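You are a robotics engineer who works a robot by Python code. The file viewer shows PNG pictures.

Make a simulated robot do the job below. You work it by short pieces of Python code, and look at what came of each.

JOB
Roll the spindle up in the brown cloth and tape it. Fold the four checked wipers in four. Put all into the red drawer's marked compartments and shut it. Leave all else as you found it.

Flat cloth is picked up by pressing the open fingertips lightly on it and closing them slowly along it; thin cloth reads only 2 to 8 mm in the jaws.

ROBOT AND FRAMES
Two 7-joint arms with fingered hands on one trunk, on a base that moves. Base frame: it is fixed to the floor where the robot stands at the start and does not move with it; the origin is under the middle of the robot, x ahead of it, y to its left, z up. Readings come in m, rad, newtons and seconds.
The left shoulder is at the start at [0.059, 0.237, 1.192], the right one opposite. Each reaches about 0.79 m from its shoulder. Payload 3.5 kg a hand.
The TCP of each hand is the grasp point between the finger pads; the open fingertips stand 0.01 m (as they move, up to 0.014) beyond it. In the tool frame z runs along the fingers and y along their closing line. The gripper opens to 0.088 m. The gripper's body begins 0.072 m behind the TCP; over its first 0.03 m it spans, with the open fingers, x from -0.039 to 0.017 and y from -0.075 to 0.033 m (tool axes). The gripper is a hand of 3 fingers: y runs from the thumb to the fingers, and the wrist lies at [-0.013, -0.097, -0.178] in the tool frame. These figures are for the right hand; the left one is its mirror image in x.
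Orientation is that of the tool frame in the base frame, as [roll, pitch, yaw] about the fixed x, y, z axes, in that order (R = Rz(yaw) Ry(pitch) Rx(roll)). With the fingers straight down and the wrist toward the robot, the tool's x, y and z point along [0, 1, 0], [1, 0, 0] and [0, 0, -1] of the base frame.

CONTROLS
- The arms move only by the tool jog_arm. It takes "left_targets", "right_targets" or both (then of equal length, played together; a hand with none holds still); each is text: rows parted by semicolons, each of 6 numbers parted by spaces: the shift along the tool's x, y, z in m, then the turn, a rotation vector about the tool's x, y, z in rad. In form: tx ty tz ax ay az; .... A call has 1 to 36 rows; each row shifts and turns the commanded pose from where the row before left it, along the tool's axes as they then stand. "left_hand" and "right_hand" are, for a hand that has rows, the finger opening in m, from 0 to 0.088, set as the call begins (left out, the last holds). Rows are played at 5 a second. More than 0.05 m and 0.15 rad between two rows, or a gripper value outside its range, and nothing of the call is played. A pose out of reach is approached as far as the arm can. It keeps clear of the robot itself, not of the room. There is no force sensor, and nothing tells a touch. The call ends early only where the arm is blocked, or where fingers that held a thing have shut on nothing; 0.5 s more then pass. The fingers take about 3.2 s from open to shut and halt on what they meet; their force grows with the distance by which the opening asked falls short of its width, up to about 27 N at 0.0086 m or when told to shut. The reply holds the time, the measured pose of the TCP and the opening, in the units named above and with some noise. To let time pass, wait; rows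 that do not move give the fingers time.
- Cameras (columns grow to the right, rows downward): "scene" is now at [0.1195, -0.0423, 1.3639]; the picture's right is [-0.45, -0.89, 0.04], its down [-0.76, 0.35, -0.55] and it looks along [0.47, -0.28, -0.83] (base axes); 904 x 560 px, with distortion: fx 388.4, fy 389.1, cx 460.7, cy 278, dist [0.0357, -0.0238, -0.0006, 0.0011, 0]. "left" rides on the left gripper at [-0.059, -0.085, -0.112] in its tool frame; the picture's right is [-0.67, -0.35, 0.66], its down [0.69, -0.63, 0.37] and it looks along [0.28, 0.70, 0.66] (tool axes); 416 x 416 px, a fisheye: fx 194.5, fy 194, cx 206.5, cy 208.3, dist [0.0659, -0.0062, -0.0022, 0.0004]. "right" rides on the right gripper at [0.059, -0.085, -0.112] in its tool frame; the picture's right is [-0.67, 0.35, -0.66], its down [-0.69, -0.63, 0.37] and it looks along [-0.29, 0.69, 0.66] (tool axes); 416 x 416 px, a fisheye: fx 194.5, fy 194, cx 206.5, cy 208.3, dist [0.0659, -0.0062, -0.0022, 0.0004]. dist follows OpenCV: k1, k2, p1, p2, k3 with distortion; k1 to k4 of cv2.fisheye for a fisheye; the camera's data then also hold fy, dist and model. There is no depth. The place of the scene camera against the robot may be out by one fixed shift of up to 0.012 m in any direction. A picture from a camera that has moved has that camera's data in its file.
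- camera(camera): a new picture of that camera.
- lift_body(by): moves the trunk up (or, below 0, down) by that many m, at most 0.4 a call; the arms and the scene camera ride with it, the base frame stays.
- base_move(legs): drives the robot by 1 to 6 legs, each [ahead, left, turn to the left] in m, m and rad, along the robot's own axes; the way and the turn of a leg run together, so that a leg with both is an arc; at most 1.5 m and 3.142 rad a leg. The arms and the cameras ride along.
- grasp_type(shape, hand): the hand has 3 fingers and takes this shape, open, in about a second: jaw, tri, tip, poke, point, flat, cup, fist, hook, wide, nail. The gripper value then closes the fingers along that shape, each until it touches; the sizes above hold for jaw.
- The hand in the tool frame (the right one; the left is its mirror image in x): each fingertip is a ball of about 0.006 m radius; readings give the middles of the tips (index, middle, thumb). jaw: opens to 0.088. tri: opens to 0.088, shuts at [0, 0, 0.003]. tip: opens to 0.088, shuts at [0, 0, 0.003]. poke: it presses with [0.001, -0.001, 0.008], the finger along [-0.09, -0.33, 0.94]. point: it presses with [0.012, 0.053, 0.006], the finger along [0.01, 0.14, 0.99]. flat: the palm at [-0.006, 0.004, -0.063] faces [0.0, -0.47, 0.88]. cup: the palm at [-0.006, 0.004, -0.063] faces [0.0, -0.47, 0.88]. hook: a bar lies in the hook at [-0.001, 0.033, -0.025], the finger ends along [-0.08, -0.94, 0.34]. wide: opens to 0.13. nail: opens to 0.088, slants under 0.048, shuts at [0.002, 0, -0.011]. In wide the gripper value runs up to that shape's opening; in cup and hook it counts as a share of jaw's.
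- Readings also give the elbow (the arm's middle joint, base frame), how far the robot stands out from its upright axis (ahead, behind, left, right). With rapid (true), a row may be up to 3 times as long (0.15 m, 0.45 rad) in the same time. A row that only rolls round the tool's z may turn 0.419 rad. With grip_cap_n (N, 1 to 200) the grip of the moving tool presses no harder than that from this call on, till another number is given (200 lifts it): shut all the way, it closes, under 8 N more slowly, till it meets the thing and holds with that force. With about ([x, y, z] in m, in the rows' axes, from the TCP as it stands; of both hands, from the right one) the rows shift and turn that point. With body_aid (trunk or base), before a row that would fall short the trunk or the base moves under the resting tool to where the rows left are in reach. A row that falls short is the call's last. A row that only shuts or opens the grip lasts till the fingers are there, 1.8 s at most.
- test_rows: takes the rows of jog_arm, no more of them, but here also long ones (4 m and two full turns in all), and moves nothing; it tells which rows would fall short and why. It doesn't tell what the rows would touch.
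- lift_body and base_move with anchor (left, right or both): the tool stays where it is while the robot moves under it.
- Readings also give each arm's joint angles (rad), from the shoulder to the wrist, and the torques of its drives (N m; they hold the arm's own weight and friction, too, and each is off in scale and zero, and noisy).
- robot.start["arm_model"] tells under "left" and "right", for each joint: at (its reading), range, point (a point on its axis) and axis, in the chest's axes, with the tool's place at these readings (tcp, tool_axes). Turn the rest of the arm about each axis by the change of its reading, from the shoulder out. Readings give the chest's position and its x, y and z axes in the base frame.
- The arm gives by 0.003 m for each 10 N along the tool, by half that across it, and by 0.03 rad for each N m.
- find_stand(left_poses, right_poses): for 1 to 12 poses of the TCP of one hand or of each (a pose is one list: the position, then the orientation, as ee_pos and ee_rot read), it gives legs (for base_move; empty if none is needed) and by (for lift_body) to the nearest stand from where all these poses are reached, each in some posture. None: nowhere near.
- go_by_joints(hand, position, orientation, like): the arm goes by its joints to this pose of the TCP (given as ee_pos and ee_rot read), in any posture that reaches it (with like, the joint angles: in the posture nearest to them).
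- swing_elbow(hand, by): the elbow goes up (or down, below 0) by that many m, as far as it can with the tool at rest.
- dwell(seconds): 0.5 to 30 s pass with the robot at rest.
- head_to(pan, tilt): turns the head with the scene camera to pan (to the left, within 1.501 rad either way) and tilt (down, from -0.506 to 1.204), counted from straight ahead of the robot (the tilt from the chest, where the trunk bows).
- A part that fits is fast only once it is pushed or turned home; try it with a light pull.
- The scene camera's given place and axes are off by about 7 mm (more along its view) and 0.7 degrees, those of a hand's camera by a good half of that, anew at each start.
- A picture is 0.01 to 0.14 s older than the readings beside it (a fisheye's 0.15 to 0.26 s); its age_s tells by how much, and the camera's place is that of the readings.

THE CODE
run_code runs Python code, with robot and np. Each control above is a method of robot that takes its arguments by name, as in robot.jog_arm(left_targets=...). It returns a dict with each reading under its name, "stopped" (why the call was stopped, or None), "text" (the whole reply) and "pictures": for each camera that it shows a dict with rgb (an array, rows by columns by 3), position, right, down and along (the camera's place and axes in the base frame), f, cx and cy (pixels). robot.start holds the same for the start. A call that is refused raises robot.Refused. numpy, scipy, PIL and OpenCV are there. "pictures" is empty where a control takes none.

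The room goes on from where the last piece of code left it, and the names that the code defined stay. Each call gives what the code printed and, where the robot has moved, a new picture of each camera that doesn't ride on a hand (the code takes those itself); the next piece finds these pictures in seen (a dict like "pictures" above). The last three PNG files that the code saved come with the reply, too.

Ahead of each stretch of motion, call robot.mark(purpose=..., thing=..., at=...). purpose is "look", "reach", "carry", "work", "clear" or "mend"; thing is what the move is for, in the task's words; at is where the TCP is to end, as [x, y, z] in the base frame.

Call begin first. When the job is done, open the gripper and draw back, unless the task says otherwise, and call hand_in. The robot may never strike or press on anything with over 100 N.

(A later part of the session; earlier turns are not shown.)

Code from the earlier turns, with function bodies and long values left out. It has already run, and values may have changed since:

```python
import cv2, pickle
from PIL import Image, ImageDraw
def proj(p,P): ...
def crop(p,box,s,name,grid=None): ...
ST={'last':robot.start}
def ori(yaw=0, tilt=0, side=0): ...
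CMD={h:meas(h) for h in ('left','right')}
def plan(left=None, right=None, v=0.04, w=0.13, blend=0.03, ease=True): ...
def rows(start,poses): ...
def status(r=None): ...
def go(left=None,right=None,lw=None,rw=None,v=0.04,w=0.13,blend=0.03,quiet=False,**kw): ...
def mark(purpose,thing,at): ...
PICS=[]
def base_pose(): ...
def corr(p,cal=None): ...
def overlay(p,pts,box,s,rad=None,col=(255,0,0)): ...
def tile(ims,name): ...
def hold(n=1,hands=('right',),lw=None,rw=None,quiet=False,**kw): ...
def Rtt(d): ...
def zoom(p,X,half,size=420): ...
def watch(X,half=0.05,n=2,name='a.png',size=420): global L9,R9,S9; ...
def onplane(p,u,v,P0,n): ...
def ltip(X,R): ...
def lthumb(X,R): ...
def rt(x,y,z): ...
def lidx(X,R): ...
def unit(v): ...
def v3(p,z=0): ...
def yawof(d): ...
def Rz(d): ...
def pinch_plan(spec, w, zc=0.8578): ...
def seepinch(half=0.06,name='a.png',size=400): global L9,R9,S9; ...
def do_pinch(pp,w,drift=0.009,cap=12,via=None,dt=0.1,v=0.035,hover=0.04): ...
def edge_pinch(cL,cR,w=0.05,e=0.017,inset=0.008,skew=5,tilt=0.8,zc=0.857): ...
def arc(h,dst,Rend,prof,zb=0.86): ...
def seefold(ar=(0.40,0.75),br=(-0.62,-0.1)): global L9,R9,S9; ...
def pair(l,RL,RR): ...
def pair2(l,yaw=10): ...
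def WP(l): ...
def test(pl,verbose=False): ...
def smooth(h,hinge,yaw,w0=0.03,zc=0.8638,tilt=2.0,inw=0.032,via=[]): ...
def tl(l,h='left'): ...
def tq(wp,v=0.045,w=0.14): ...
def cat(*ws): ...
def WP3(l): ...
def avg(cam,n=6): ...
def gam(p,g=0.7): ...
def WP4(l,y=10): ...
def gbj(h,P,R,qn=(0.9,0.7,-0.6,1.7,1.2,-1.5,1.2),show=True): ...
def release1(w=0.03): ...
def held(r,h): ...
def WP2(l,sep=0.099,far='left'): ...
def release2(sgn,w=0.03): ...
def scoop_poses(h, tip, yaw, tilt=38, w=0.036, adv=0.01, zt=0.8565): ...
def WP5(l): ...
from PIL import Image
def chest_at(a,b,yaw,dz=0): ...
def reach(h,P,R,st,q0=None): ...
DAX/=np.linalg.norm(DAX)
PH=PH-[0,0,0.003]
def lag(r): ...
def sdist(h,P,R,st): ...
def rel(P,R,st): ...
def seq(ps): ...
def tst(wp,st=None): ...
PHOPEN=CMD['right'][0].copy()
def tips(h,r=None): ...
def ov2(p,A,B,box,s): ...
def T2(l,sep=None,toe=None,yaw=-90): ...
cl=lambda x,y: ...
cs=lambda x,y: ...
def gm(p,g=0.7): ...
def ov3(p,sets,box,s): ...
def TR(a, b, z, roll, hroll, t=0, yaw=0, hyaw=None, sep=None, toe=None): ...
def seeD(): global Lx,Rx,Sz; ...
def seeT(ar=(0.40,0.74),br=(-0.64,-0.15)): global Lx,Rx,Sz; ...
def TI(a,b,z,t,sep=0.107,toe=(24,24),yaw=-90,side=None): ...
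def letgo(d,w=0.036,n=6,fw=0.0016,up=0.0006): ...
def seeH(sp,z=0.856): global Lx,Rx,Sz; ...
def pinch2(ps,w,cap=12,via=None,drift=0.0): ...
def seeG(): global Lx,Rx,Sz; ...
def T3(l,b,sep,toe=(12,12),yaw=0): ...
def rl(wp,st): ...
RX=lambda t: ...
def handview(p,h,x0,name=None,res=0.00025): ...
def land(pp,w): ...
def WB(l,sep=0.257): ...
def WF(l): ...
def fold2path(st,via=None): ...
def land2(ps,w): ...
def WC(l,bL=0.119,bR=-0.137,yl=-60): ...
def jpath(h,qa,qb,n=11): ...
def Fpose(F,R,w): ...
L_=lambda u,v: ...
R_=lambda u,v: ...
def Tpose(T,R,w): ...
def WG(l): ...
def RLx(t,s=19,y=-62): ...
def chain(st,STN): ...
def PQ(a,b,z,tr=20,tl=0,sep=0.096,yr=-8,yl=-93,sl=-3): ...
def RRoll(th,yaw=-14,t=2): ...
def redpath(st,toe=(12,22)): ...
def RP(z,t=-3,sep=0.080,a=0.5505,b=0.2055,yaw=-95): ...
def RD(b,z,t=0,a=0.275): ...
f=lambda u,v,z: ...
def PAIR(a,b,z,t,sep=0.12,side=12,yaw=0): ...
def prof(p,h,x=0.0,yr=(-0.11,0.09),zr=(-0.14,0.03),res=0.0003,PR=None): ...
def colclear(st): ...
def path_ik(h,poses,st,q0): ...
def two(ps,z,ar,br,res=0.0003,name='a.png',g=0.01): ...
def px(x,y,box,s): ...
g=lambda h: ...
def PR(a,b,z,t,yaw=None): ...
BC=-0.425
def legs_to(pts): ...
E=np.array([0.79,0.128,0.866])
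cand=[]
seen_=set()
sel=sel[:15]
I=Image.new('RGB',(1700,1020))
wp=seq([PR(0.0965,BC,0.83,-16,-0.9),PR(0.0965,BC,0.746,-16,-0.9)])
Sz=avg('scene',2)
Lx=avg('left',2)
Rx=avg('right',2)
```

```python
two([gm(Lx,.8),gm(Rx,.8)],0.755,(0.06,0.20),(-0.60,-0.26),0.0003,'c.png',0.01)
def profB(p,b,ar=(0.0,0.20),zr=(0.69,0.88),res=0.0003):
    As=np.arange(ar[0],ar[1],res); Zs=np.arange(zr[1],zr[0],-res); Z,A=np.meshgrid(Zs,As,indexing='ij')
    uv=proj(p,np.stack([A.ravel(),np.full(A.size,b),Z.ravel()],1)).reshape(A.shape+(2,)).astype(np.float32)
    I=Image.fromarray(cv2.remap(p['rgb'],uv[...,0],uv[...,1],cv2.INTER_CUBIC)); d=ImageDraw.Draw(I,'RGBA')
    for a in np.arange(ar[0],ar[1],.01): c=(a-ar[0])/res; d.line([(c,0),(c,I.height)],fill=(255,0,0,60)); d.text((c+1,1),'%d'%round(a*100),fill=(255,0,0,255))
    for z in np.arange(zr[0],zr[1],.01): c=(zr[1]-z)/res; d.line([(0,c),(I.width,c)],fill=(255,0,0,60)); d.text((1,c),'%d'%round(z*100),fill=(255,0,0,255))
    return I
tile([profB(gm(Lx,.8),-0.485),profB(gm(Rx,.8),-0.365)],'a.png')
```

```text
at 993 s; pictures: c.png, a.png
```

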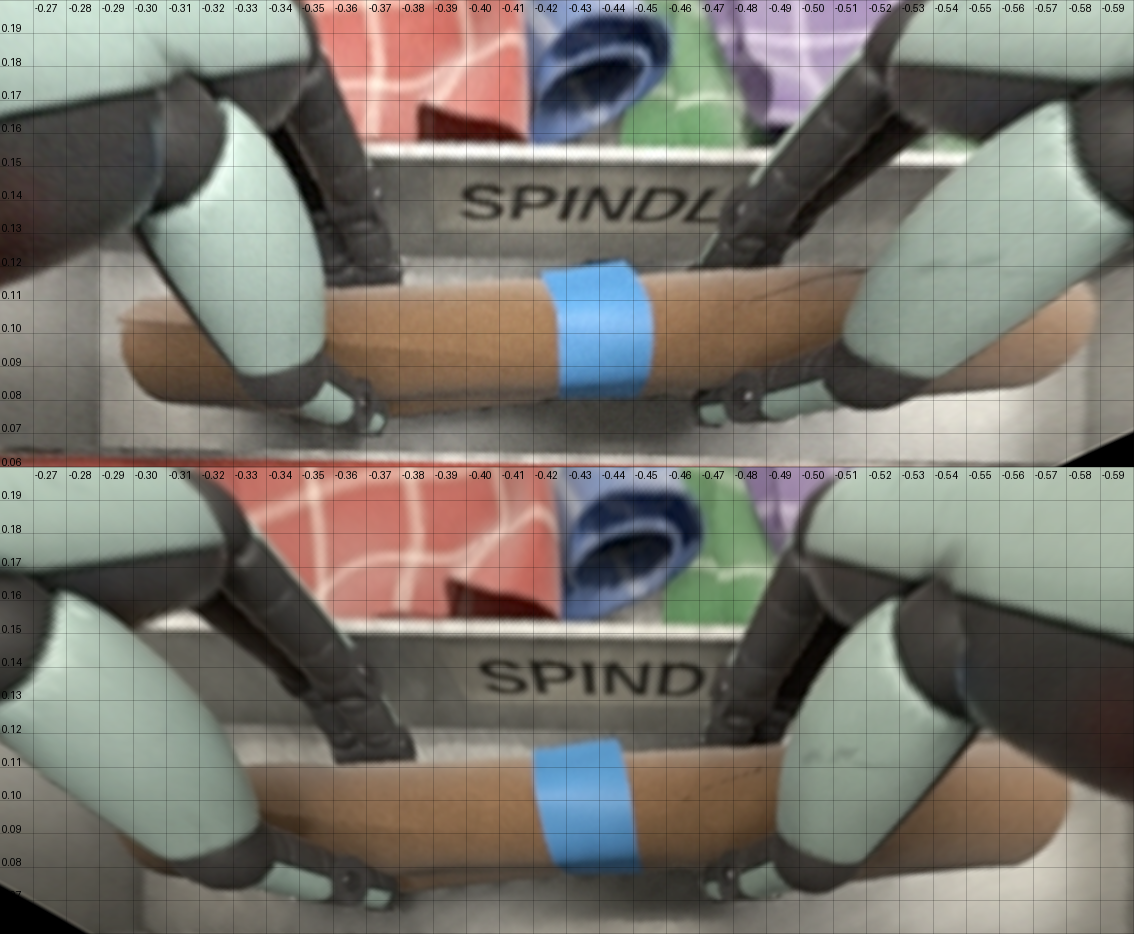

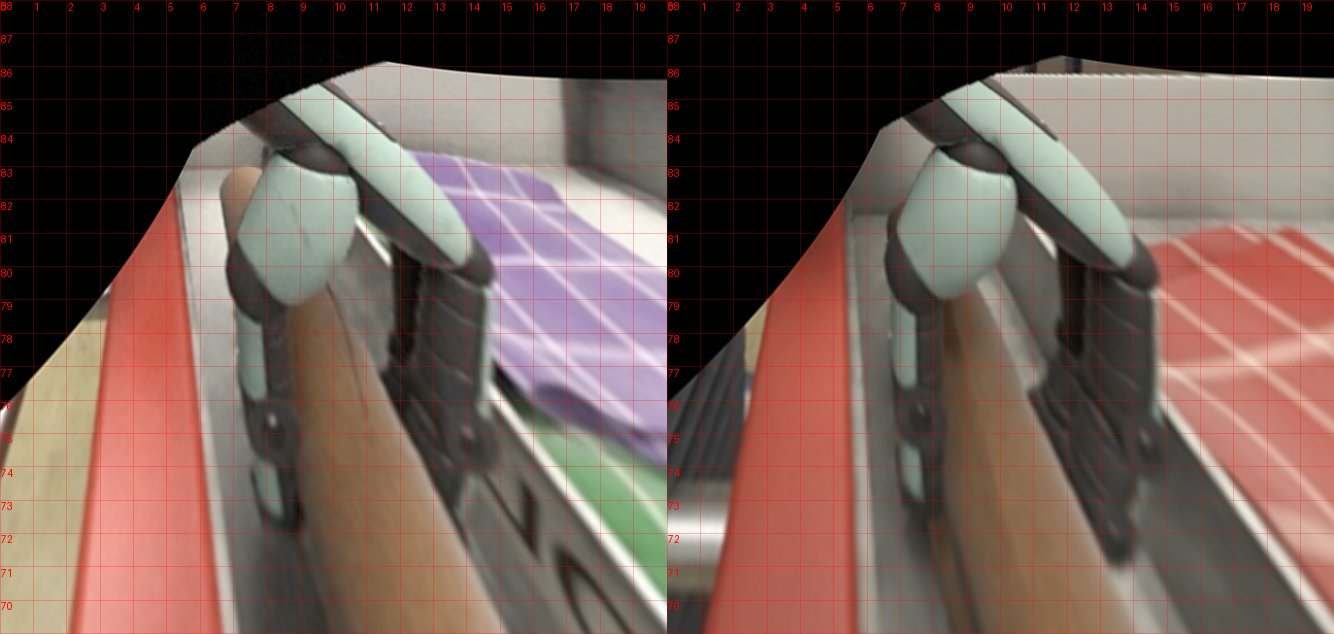

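```python
go(**seq([PR(0.0958,BC,0.7218,-16,-0.9)]),v=0.008,quiet=True)
status()
mark('clear','spindle rolled in the brown cloth',(0.096,BC-0.055,0.86))
hold(1,('left','right'),lw=0.039,rw=0.039)
print(tips('left'),tips('right'))
Sz=avg('scene',1); Lx=avg('left',1); Rx=avg('right',1)
tile([overlay(gm(Lx,.8),[],(0,0,416,416),2.1),overlay(gm(Rx,.8),[],(0,0,416,416),2.1)],'b.png')
```

```text
left [ 0.099 -0.369  0.721] dP [ 2.1  1.1 -0.8] dR 0.005 w 0.0151 elb [ 0.119 -0.073  1.055] q [1.279, 0.126, -1.801, 1.485, 1.018, -1.304, 2.628]
right [ 0.095 -0.479  0.722] dP [0.5 0.8 0.2] dR 0.003 w 0.0095 elb [-0.112 -0.708  1.074] q [0.756, 1.122, -1.393, 1.915, 0.841, -0.815, 1.494]
base [-0.236 -0.202] -9.4 chest [-0.229 -0.206  1.183] t 994.3 stopped None
left [ 0.098 -0.37   0.721] dP [ 1.2 -0.1 -0.4] dR 0.007 w 0.0406 elb [ 0.118 -0.074  1.054] q [1.279, 0.122, -1.799, 1.48, 1.019, -1.302, 2.623]
right [ 0.095 -0.479  0.722] dP [0.4 1.  0.4] dR 0.002 w 0.04 elb [-0.111 -0.708  1.074] q [0.757, 1.121, -1.395, 1.909, 0.846, -0.81, 1.489]
base [-0.236 -0.202] -9.4 chest [-0.23  -0.206  1.183] t 995.6 stopped None
[array([ 0.122, -0.376,  0.712]), array([ 0.122, -0.362,  0.709]), array([ 0.072, -0.37 ,  0.727])] [array([ 0.12 , -0.474,  0.713]), array([ 0.119, -0.487,  0.71 ]), array([ 0.068, -0.478,  0.727])]
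at 996 s; pictures: scene, b.png
```

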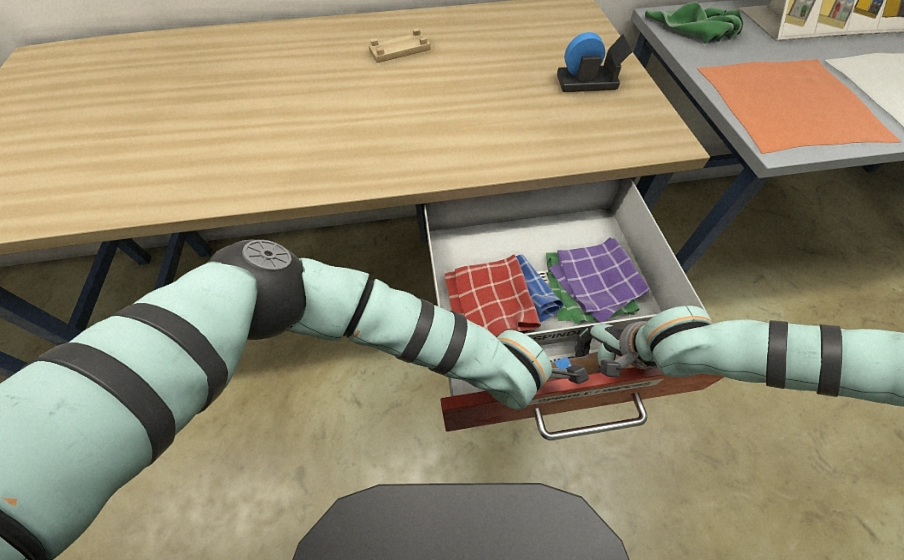

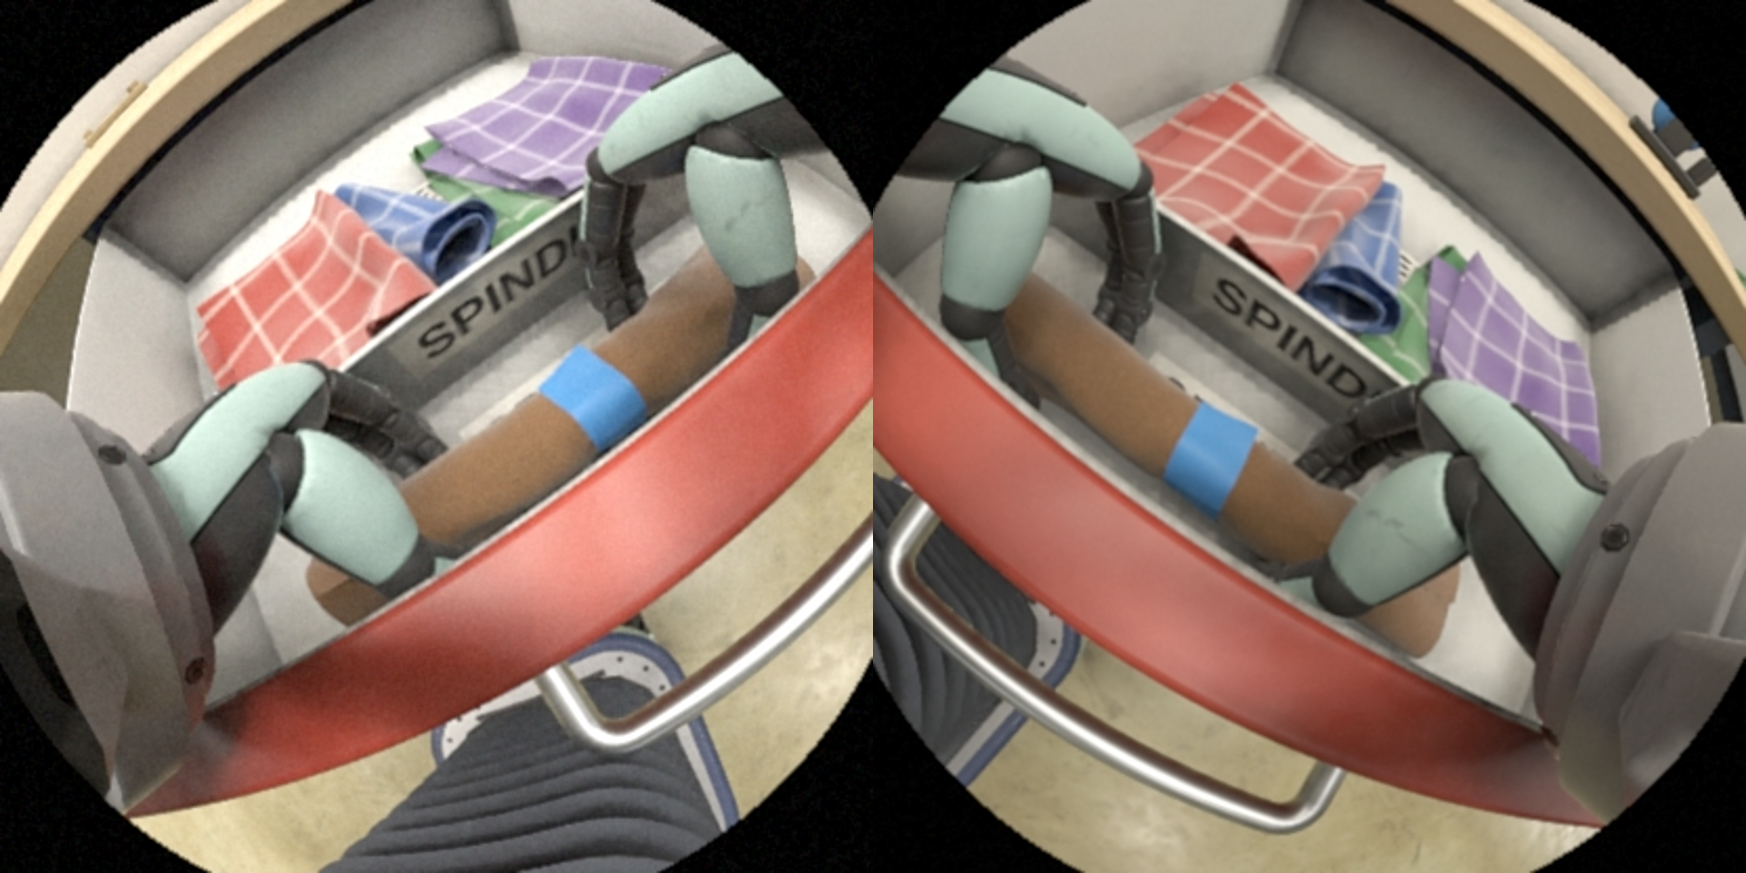

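```python
up=PR(0.098,BC,0.785,-16,-0.9)
top={'left':(np.array([0.105,-0.33,0.875]),ori(-1,-8,-10)),'right':(np.array([0.095,-0.51,0.875]),ori(-1,-8,10))}
mark('clear','spindle rolled in the brown cloth',tuple(top['right'][0]))
wp=seq([PR(0.097,BC,0.745,-16,-0.9),up,top]); print(tq(wp))
go(**wp,v=[0.012,0.022,0.035],blend=0.015)
Sz=avg('scene',3); Lx=avg('left',3); Rx=avg('right',3)
tile([overlay(gm(Lx,.8),[],(60,40,416,396),2.5),overlay(gm(Rx,.8),[],(0,40,356,396),2.5)],'b.png')
two([gm(Lx,.8),gm(Rx,.8)],0.719,(0.05,0.15),(-0.60,-0.26),0.0003,'c.png',0.01)
```

```text
(5, 'OK')
left [ 0.107 -0.329  0.875] dP [1.6 0.7 0.1] dR 0.003 w 0.04 elb [ 0.161 -0.049  1.171] q [1.607, 0.344, -1.698, 1.983, 1.333, -1.681, 2.871]
right [ 0.095 -0.509  0.875] dP [-0.3  0.9 -0.1] dR 0.002 w 0.0392 elb [-0.153 -0.744  1.185] q [0.925, 1.506, -1.307, 2.327, 0.988, -0.925, 1.553]
base [-0.236 -0.202] -9.4 chest [-0.23  -0.206  1.184] t 997.7 stopped None
at 998 s; pictures: scene, b.png, c.png
```

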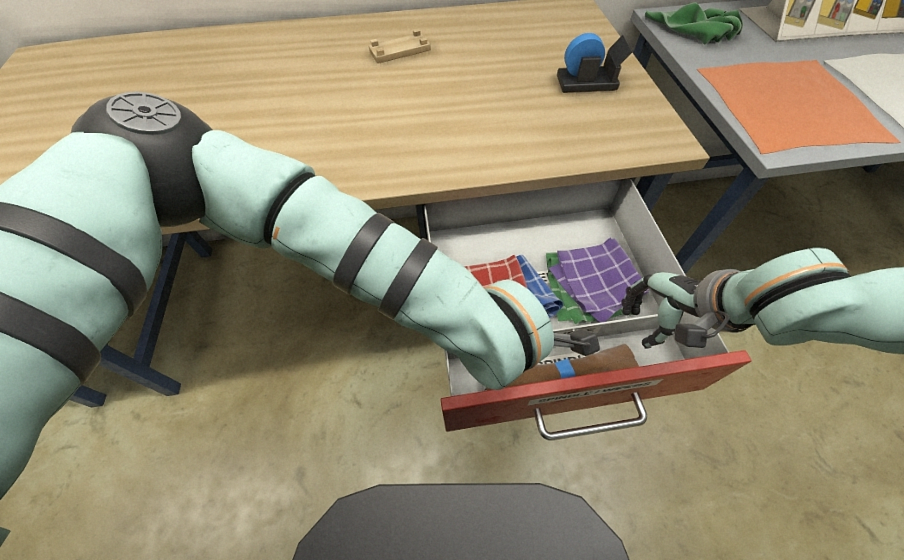

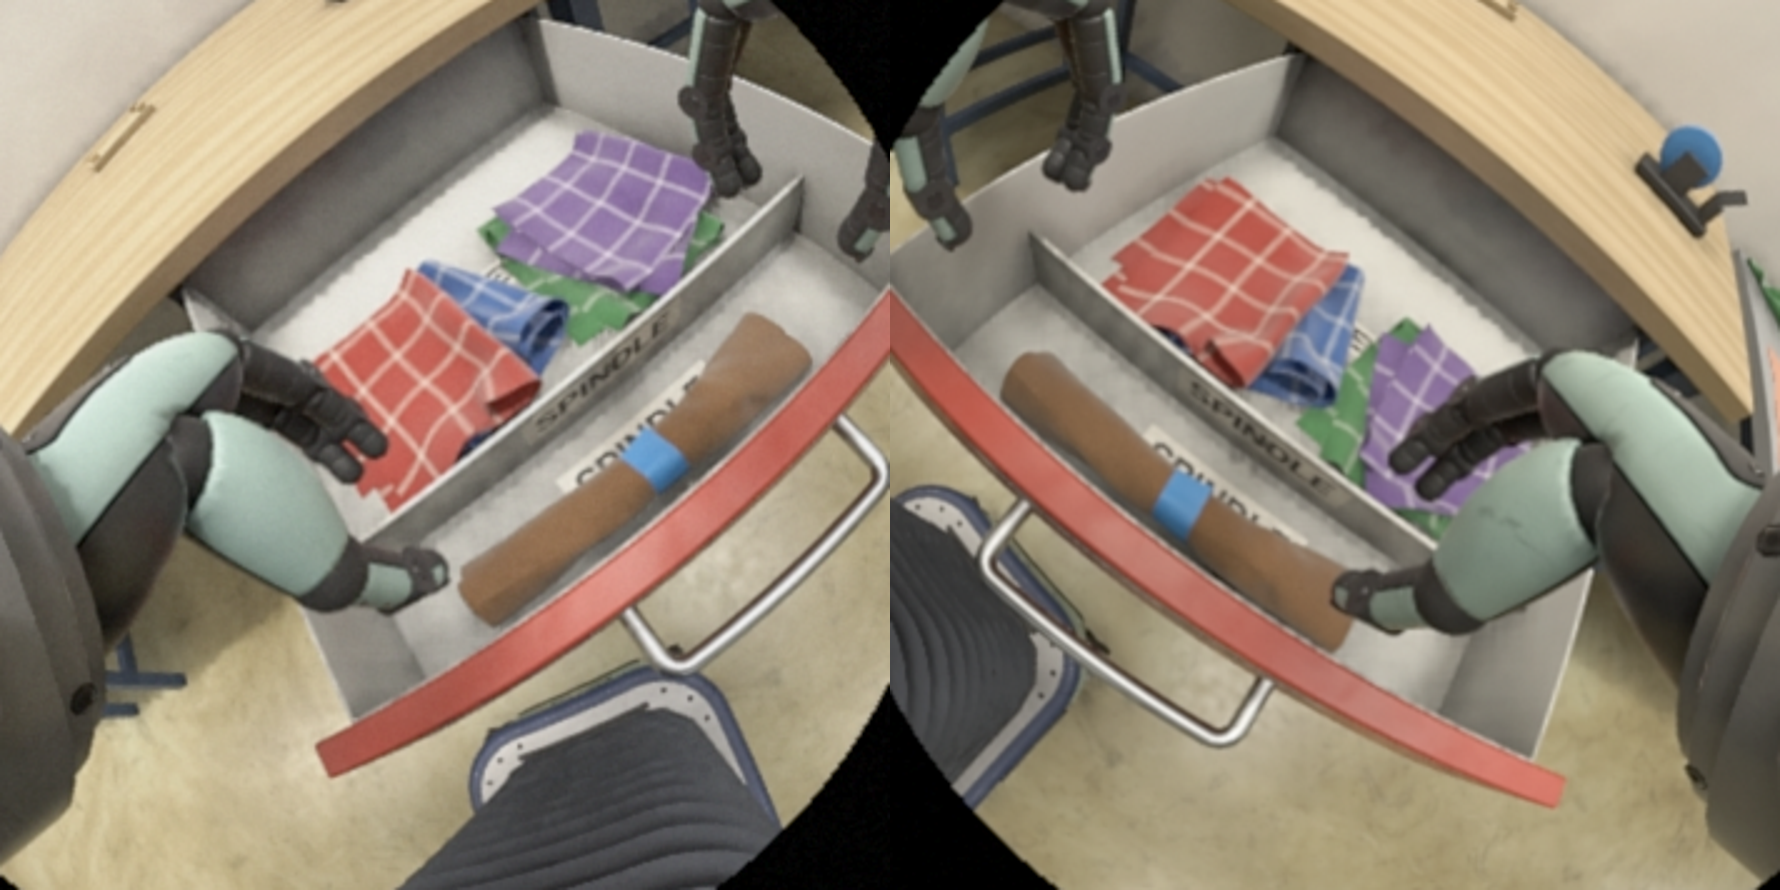

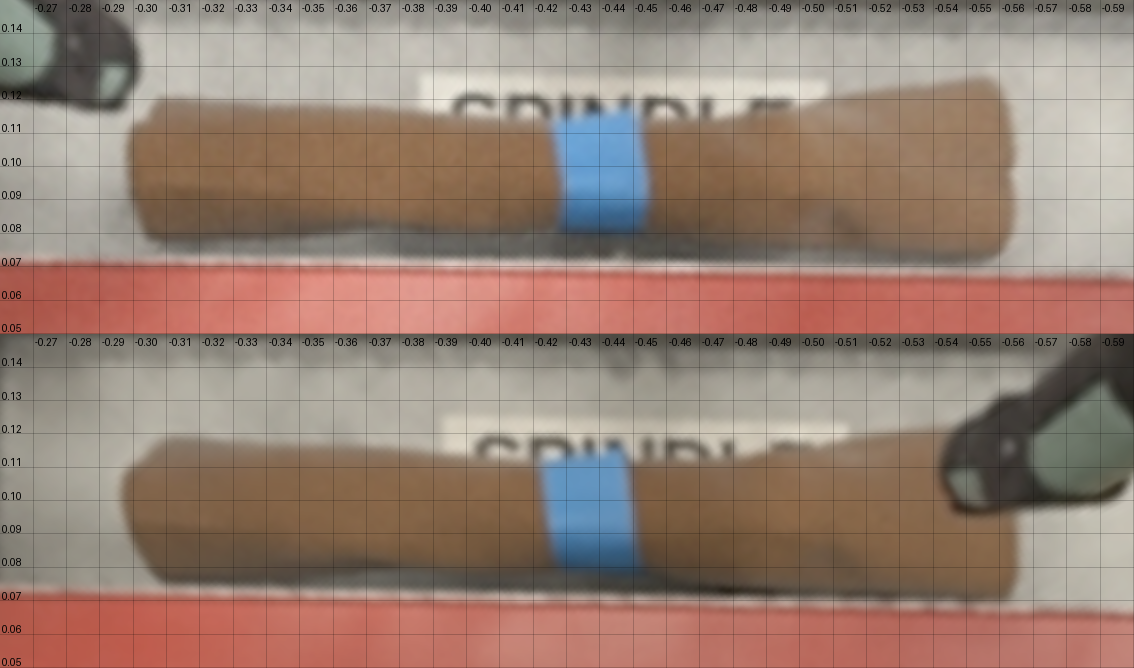

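```python
A=overlay(gm(Lx,.75),[],(210,120,310,220),9); B=overlay(gm(Rx,.75),[],(115,125,215,225),9)
tile([A,B],'a.png')
crop(gm(Sz,.8),(490,230,660,330),9,'b.png')
two([gm(Lx,.8),gm(Rx,.8)],0.722,(0.14,0.38),(-0.68,-0.24),0.0004,'c.png',0.02)
```

```text
at 998 s; pictures: a.png, b.png, c.png
```

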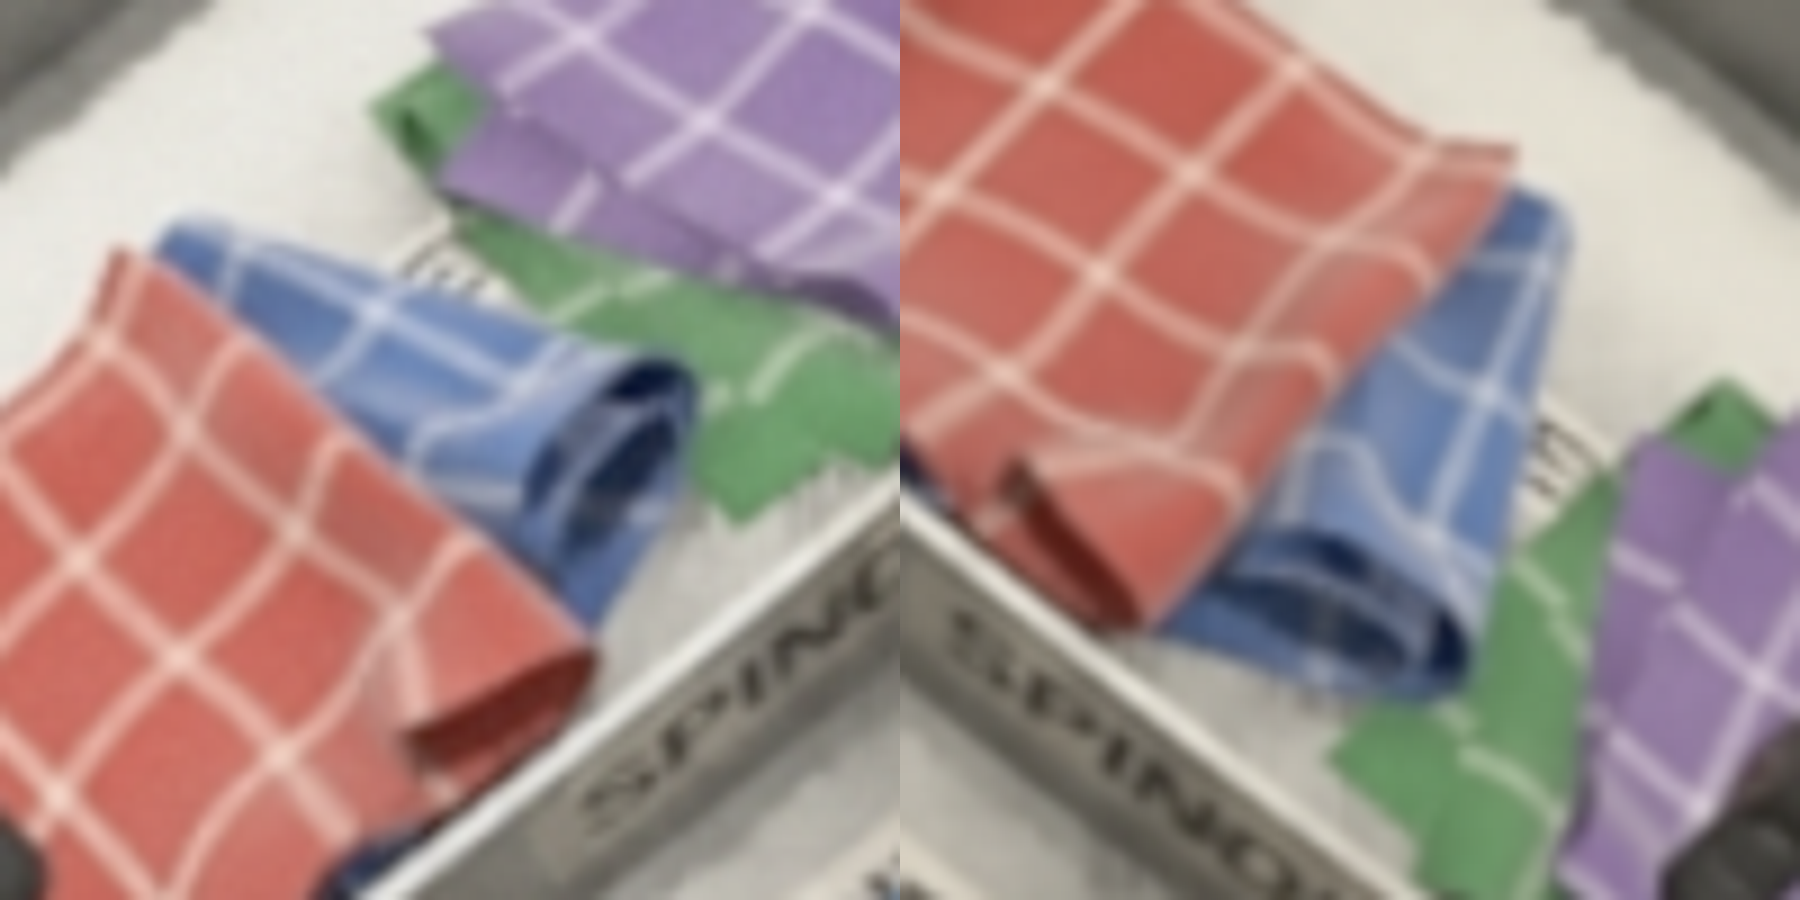

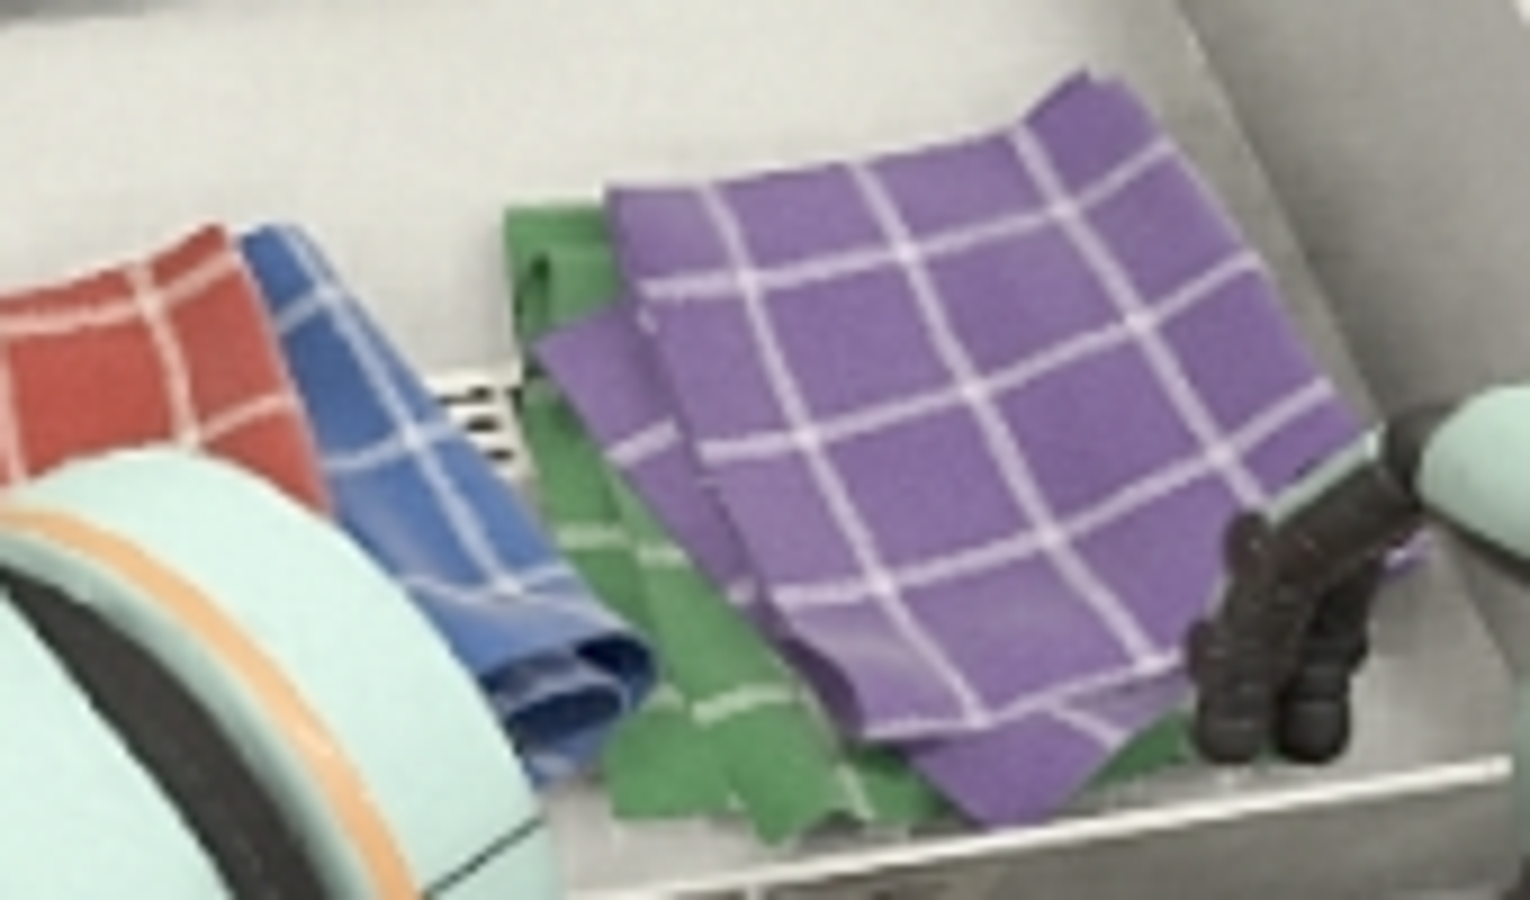

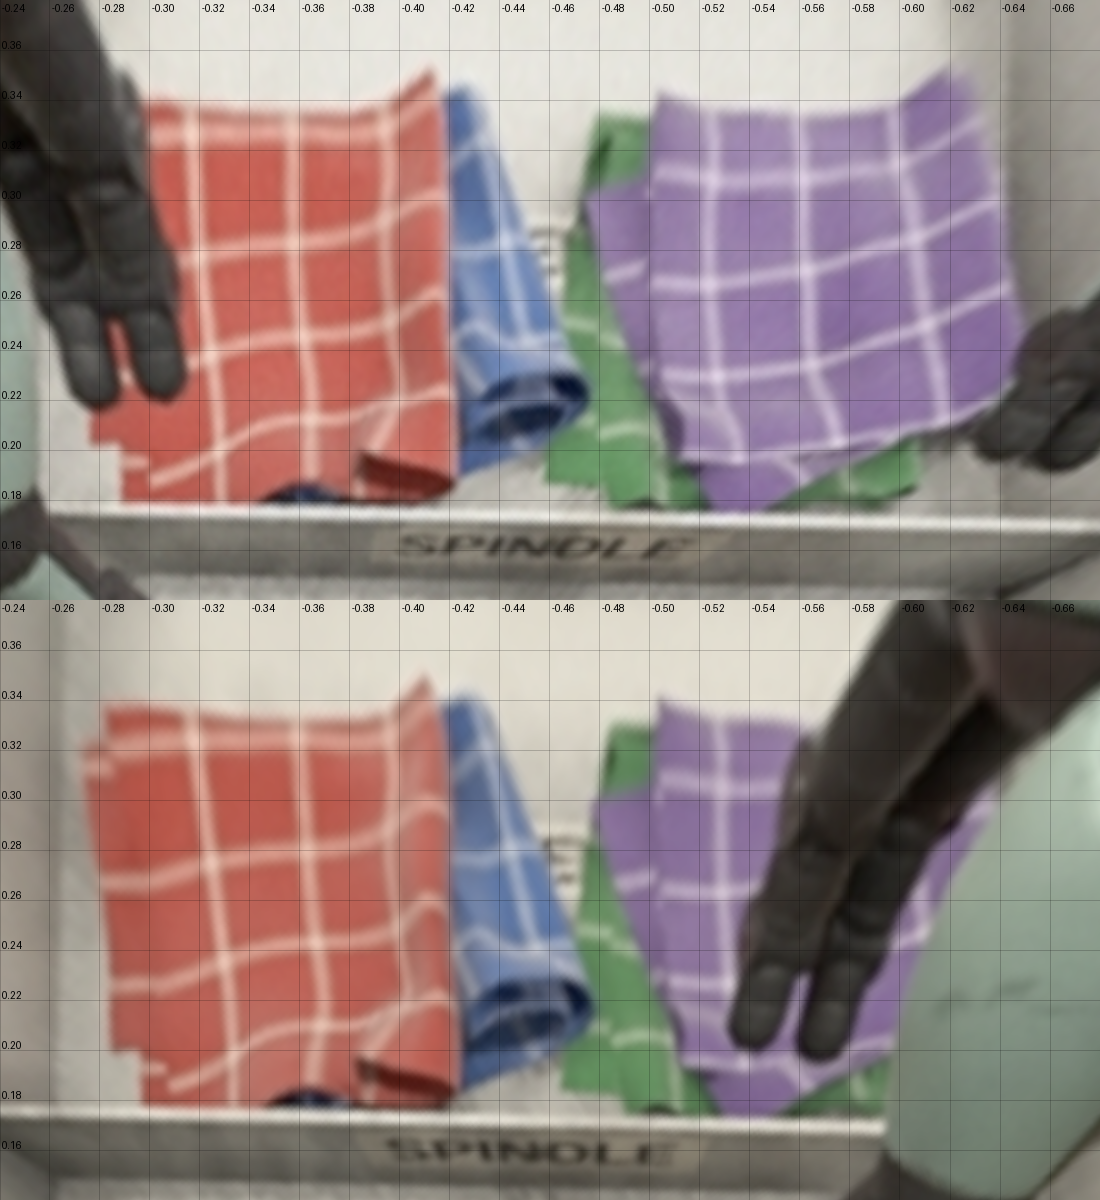

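```python
tile([overlay(gm(Lx,.8),[np.array([0.0,b,0.727]) for b in (-0.40,-0.45,-0.50)],(280,180,416,330),5),overlay(gm(Rx,.8),[np.array([0.0,b,0.727]) for b in (-0.40,-0.45,-0.50)],(20,220,170,350),5.5)],'a.png')
two([gm(Sz,.8),gm(Lx,.8),gm(Rx,.8)],0.727,(-0.02,0.05),(-0.56,-0.34),0.0002,'c.png',0.01)
print(PH,PHOPEN,DAX)
```

```text
[ 0.382 -0.456  0.727] [-0.003 -0.45   0.727] [-1.     0.016  0.   ]
at 998 s; pictures: a.png, c.png
```

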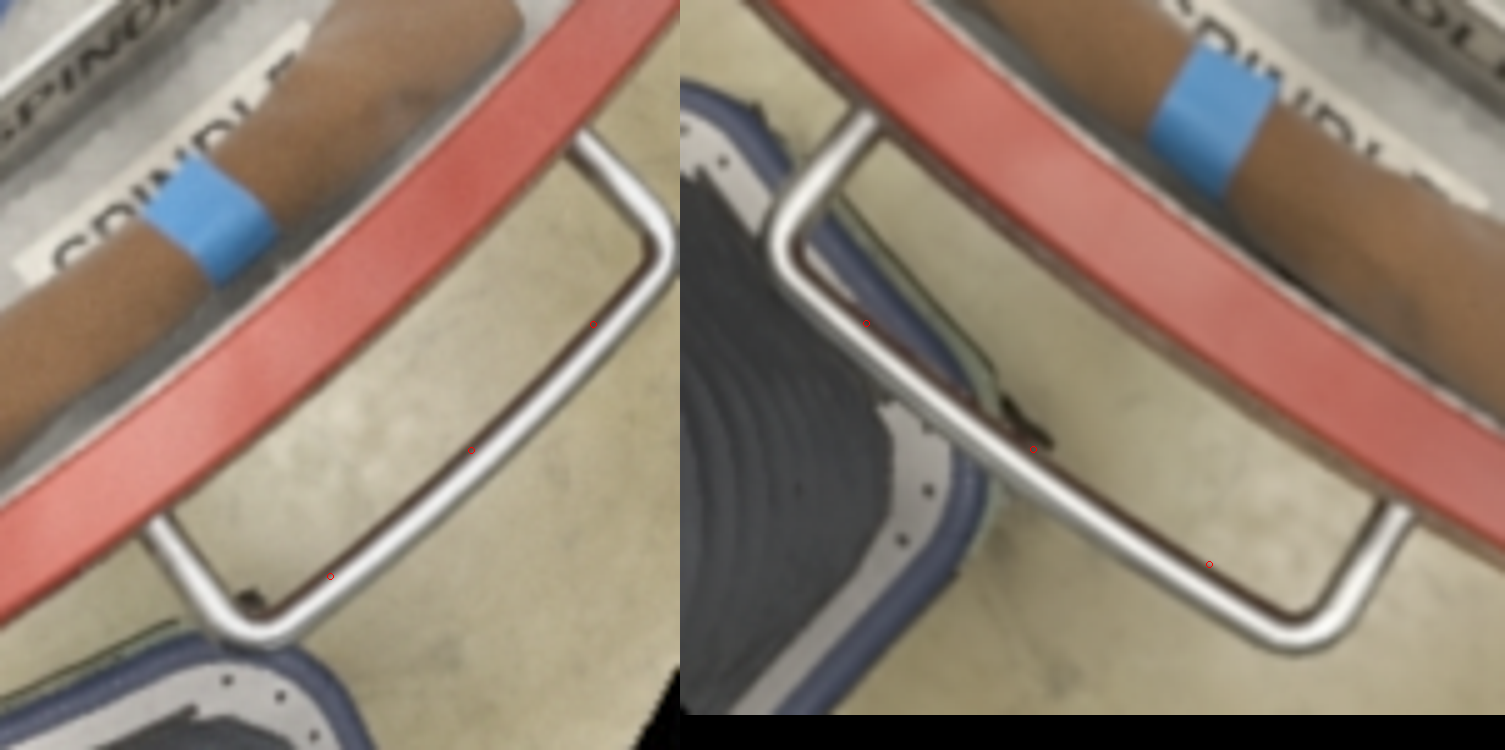

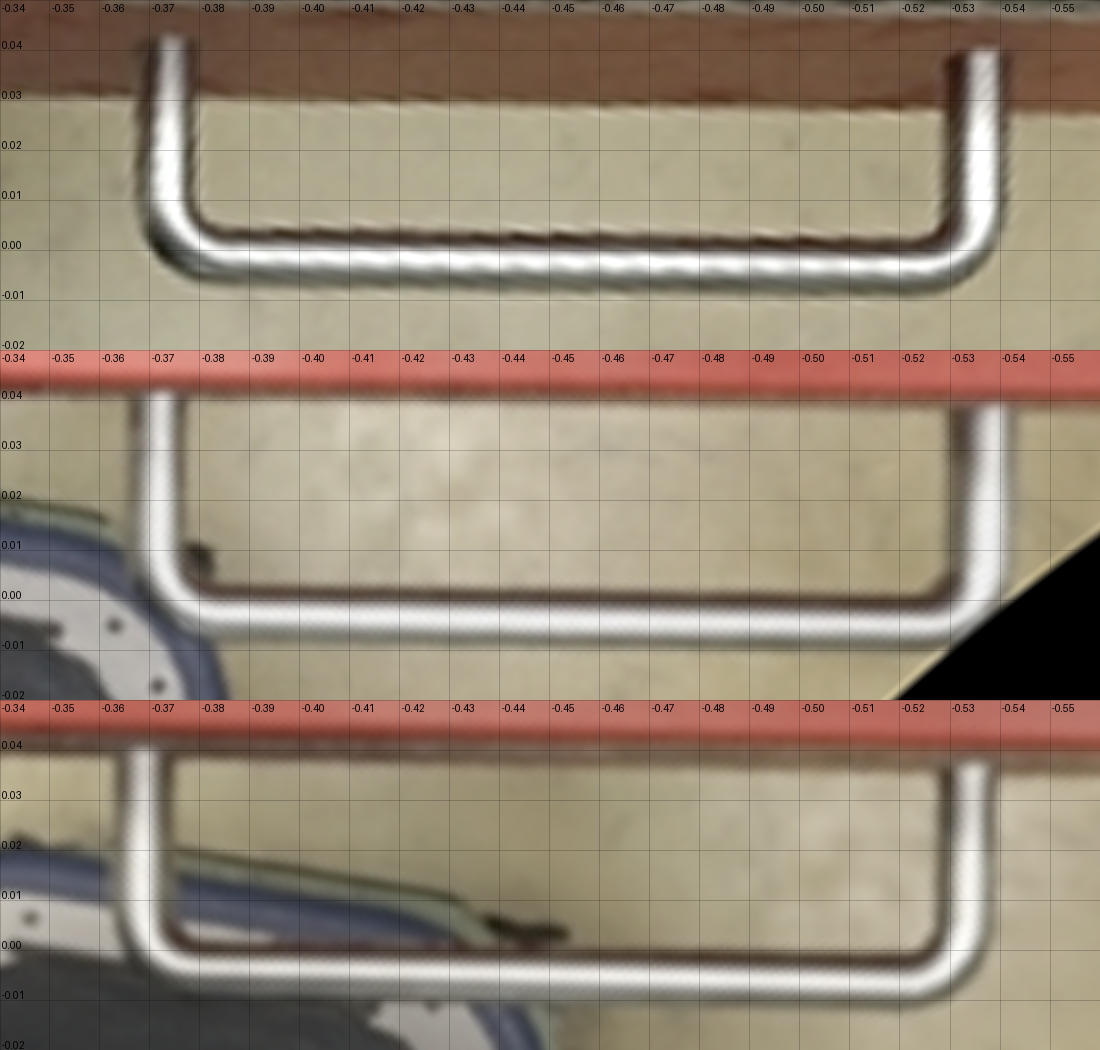

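```python
RH=ori(-0.9,35); G0=np.array([0.002,-0.462,0.727]); G1=G0-0.382*np.array(DAX)/np.linalg.norm(DAX)
pre=G0-0.04*RH[:,2]
wr=[(np.array([0.02,-0.50,0.872]),ori(-1,14,5)),(np.array([-0.03,-0.47,0.815]),ori(-0.9,32,0)),(pre,RH),(G0,RH)]
LC=(np.array([0.17,-0.12,0.97]),ori(-10,5,0))
P0,R0=CMD['left']
wl=[(P0+[0.02,0.07,0.045],ori(-4,-3,-6)),(P0*0.25+LC[0]*0.75+[0,0,0.01],ori(-8,2,-2)),LC,LC]
print(G1,tq({'left':wl,'right':wr}))
print(tq({'right':wr+[(G1,RH),(G1-0.05*RH[:,2],RH)]}))
a0,b0,y0=base_pose(); st=(a0,b0,np.degrees(y0))
print(sdist('right',G1,RH,st))
for q,e1,e2,el in path_ik('right',wr+[((G0+G1)/2,RH),(G1,RH)],st,ST['last']['right_joint angles']): print(q.round(2),round(e1,4),round(e2,3),el.round(2))
```

```text
[ 0.384 -0.468  0.727] (9, 'right hand would fall short: row 3, 4, 5, 6 (row 3: joint 4 at its end (1 is at the shoulder); short by 0.023 ')
(18, 'right hand would fall short: row 3, 4, 5, 6, 16, 17 (row 3: joint 4 at its end (1 is at the shoulder); short b')
0.5774670069646516
[-0.46  0.62 -0.03  2.5   0.72 -1.04  0.57] 0.0142 0.043 [-0.39 -0.59  0.97]
[-0.84  0.33 -0.22  2.35  0.16 -0.19  0.07] 0.0 0.0 [-0.48 -0.47  1.  ]
[-0.76  0.28 -0.26  2.1   0.08  0.05 -0.01] 0.0 0.0 [-0.46 -0.46  0.98]
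[-0.65  0.24 -0.26  1.96  0.06  0.09 -0.02] 0.0 0.0 [-0.43 -0.47  0.95]
[-0.1   0.1  -0.17  1.65  0.13 -0.22  0.06] 0.0 0.0 [-0.27 -0.47  0.88]
[ 0.58  0.06 -0.04  0.83  0.09 -0.03  0.03] 0.0001 0.0 [-0.06 -0.47  0.93]
at 998 s; pictures: scene
```

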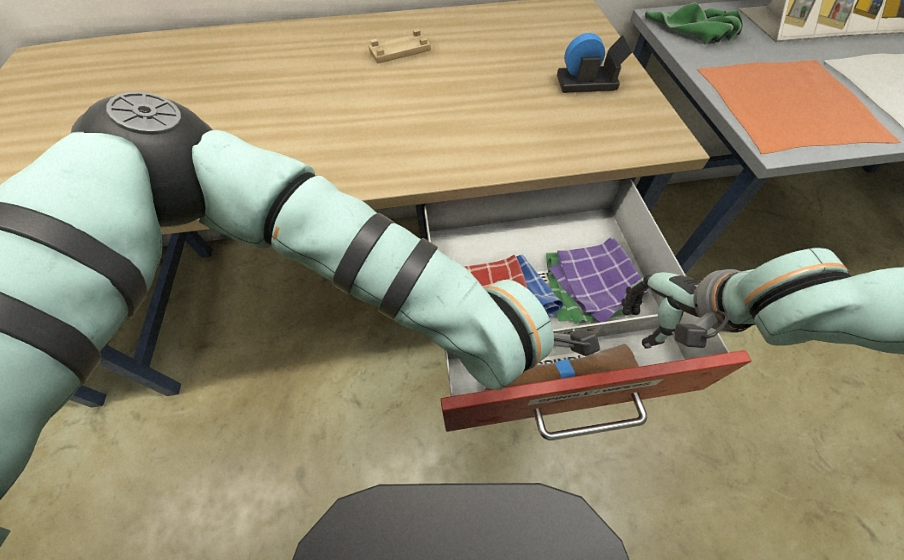

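```python
def tfull(wp,v=0.045,w=0.14):
    pl=plan(**wp,v=v,w=w); n=len(next(iter(pl.values())))
    r=robot.test_rows(**{h+'_targets':rows(CMD[h],ps) for h,ps in pl.items()})
    print(n,[l for l in r['text'].split('\n') if 'short' in l or 'reach' in l])
wr=[(np.array([0.06,-0.56,0.862]),ori(-1,15,6)),(np.array([-0.005,-0.555,0.855]),ori(-0.9,33,3)),(np.array([-0.032,-0.50,0.80]),RH),(pre,RH),(G0,RH)]
print([round(sdist('right',*x,st),3) for x in wr])
tfull({'right':wr}); tfull({'right':wr+[(G1,RH)]})
```

```text
[np.float64(0.281), np.float64(0.274), np.float64(0.303), np.float64(0.338), np.float64(0.374)]
10 ['every row is in reach']
19 ['every row is in reach']
at 998 s; pictures: scene
```

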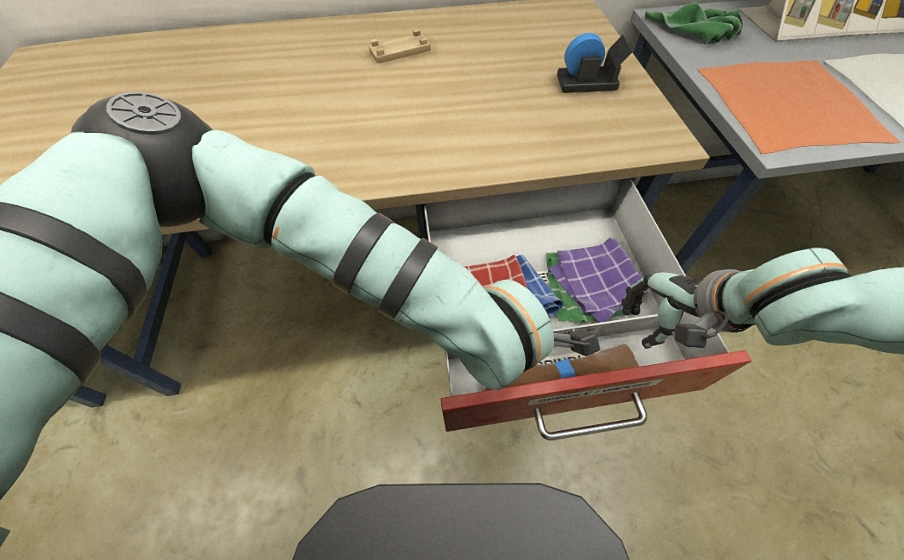

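```python
mark('reach',"red drawer's handle",tuple(G0))
wl=[(P0+[0.015,0.05,0.035],ori(-3,-4,-7)),(P0*0.45+LC[0]*0.55+[0,0,0.015],ori(-6,0,-4)),(P0*0.1+LC[0]*0.9,ori(-9,4,-1)),LC,LC]
print(tq({'left':wl,'right':wr}))
go(left=wl,right=wr,lw=0.06,rw=0.036,v=[0.04,0.04,0.035,0.03,0.018],blend=0.02,grip_cap_n=15)
Rx=avg('right',2); Lx=avg('left',1)
tile([overlay(gm(Rx,.8),[],(0,60,330,390),2.6),overlay(gm(Lx,.8),[],(86,60,416,390),2.6)],'b.png'); print(tips('right'))
```

```text
(10, 'OK')
left [ 0.172 -0.118  0.97 ] dP [ 2.3  1.5 -0.3] dR 0.002 w 0.058 elb [0.093 0.018 1.406] q [2.407, 0.703, -2.56, 2.513, 0.775, -1.096, 2.983]
right [ 0.002 -0.461  0.727] dP [-0.2  1.3  0.4] dR 0.002 w 0.0356 elb [-0.278 -0.679  0.991] q [0.017, 0.986, -1.283, 2.0, -0.955, -1.265, 2.379]
base [-0.236 -0.202] -9.4 chest [-0.231 -0.204  1.184] t 1001.0 stopped None
[array([ 0.023, -0.456,  0.738]), array([ 0.022, -0.469,  0.738]), array([-0.016, -0.46 ,  0.711])]
at 1001 s; pictures: scene, b.png
```

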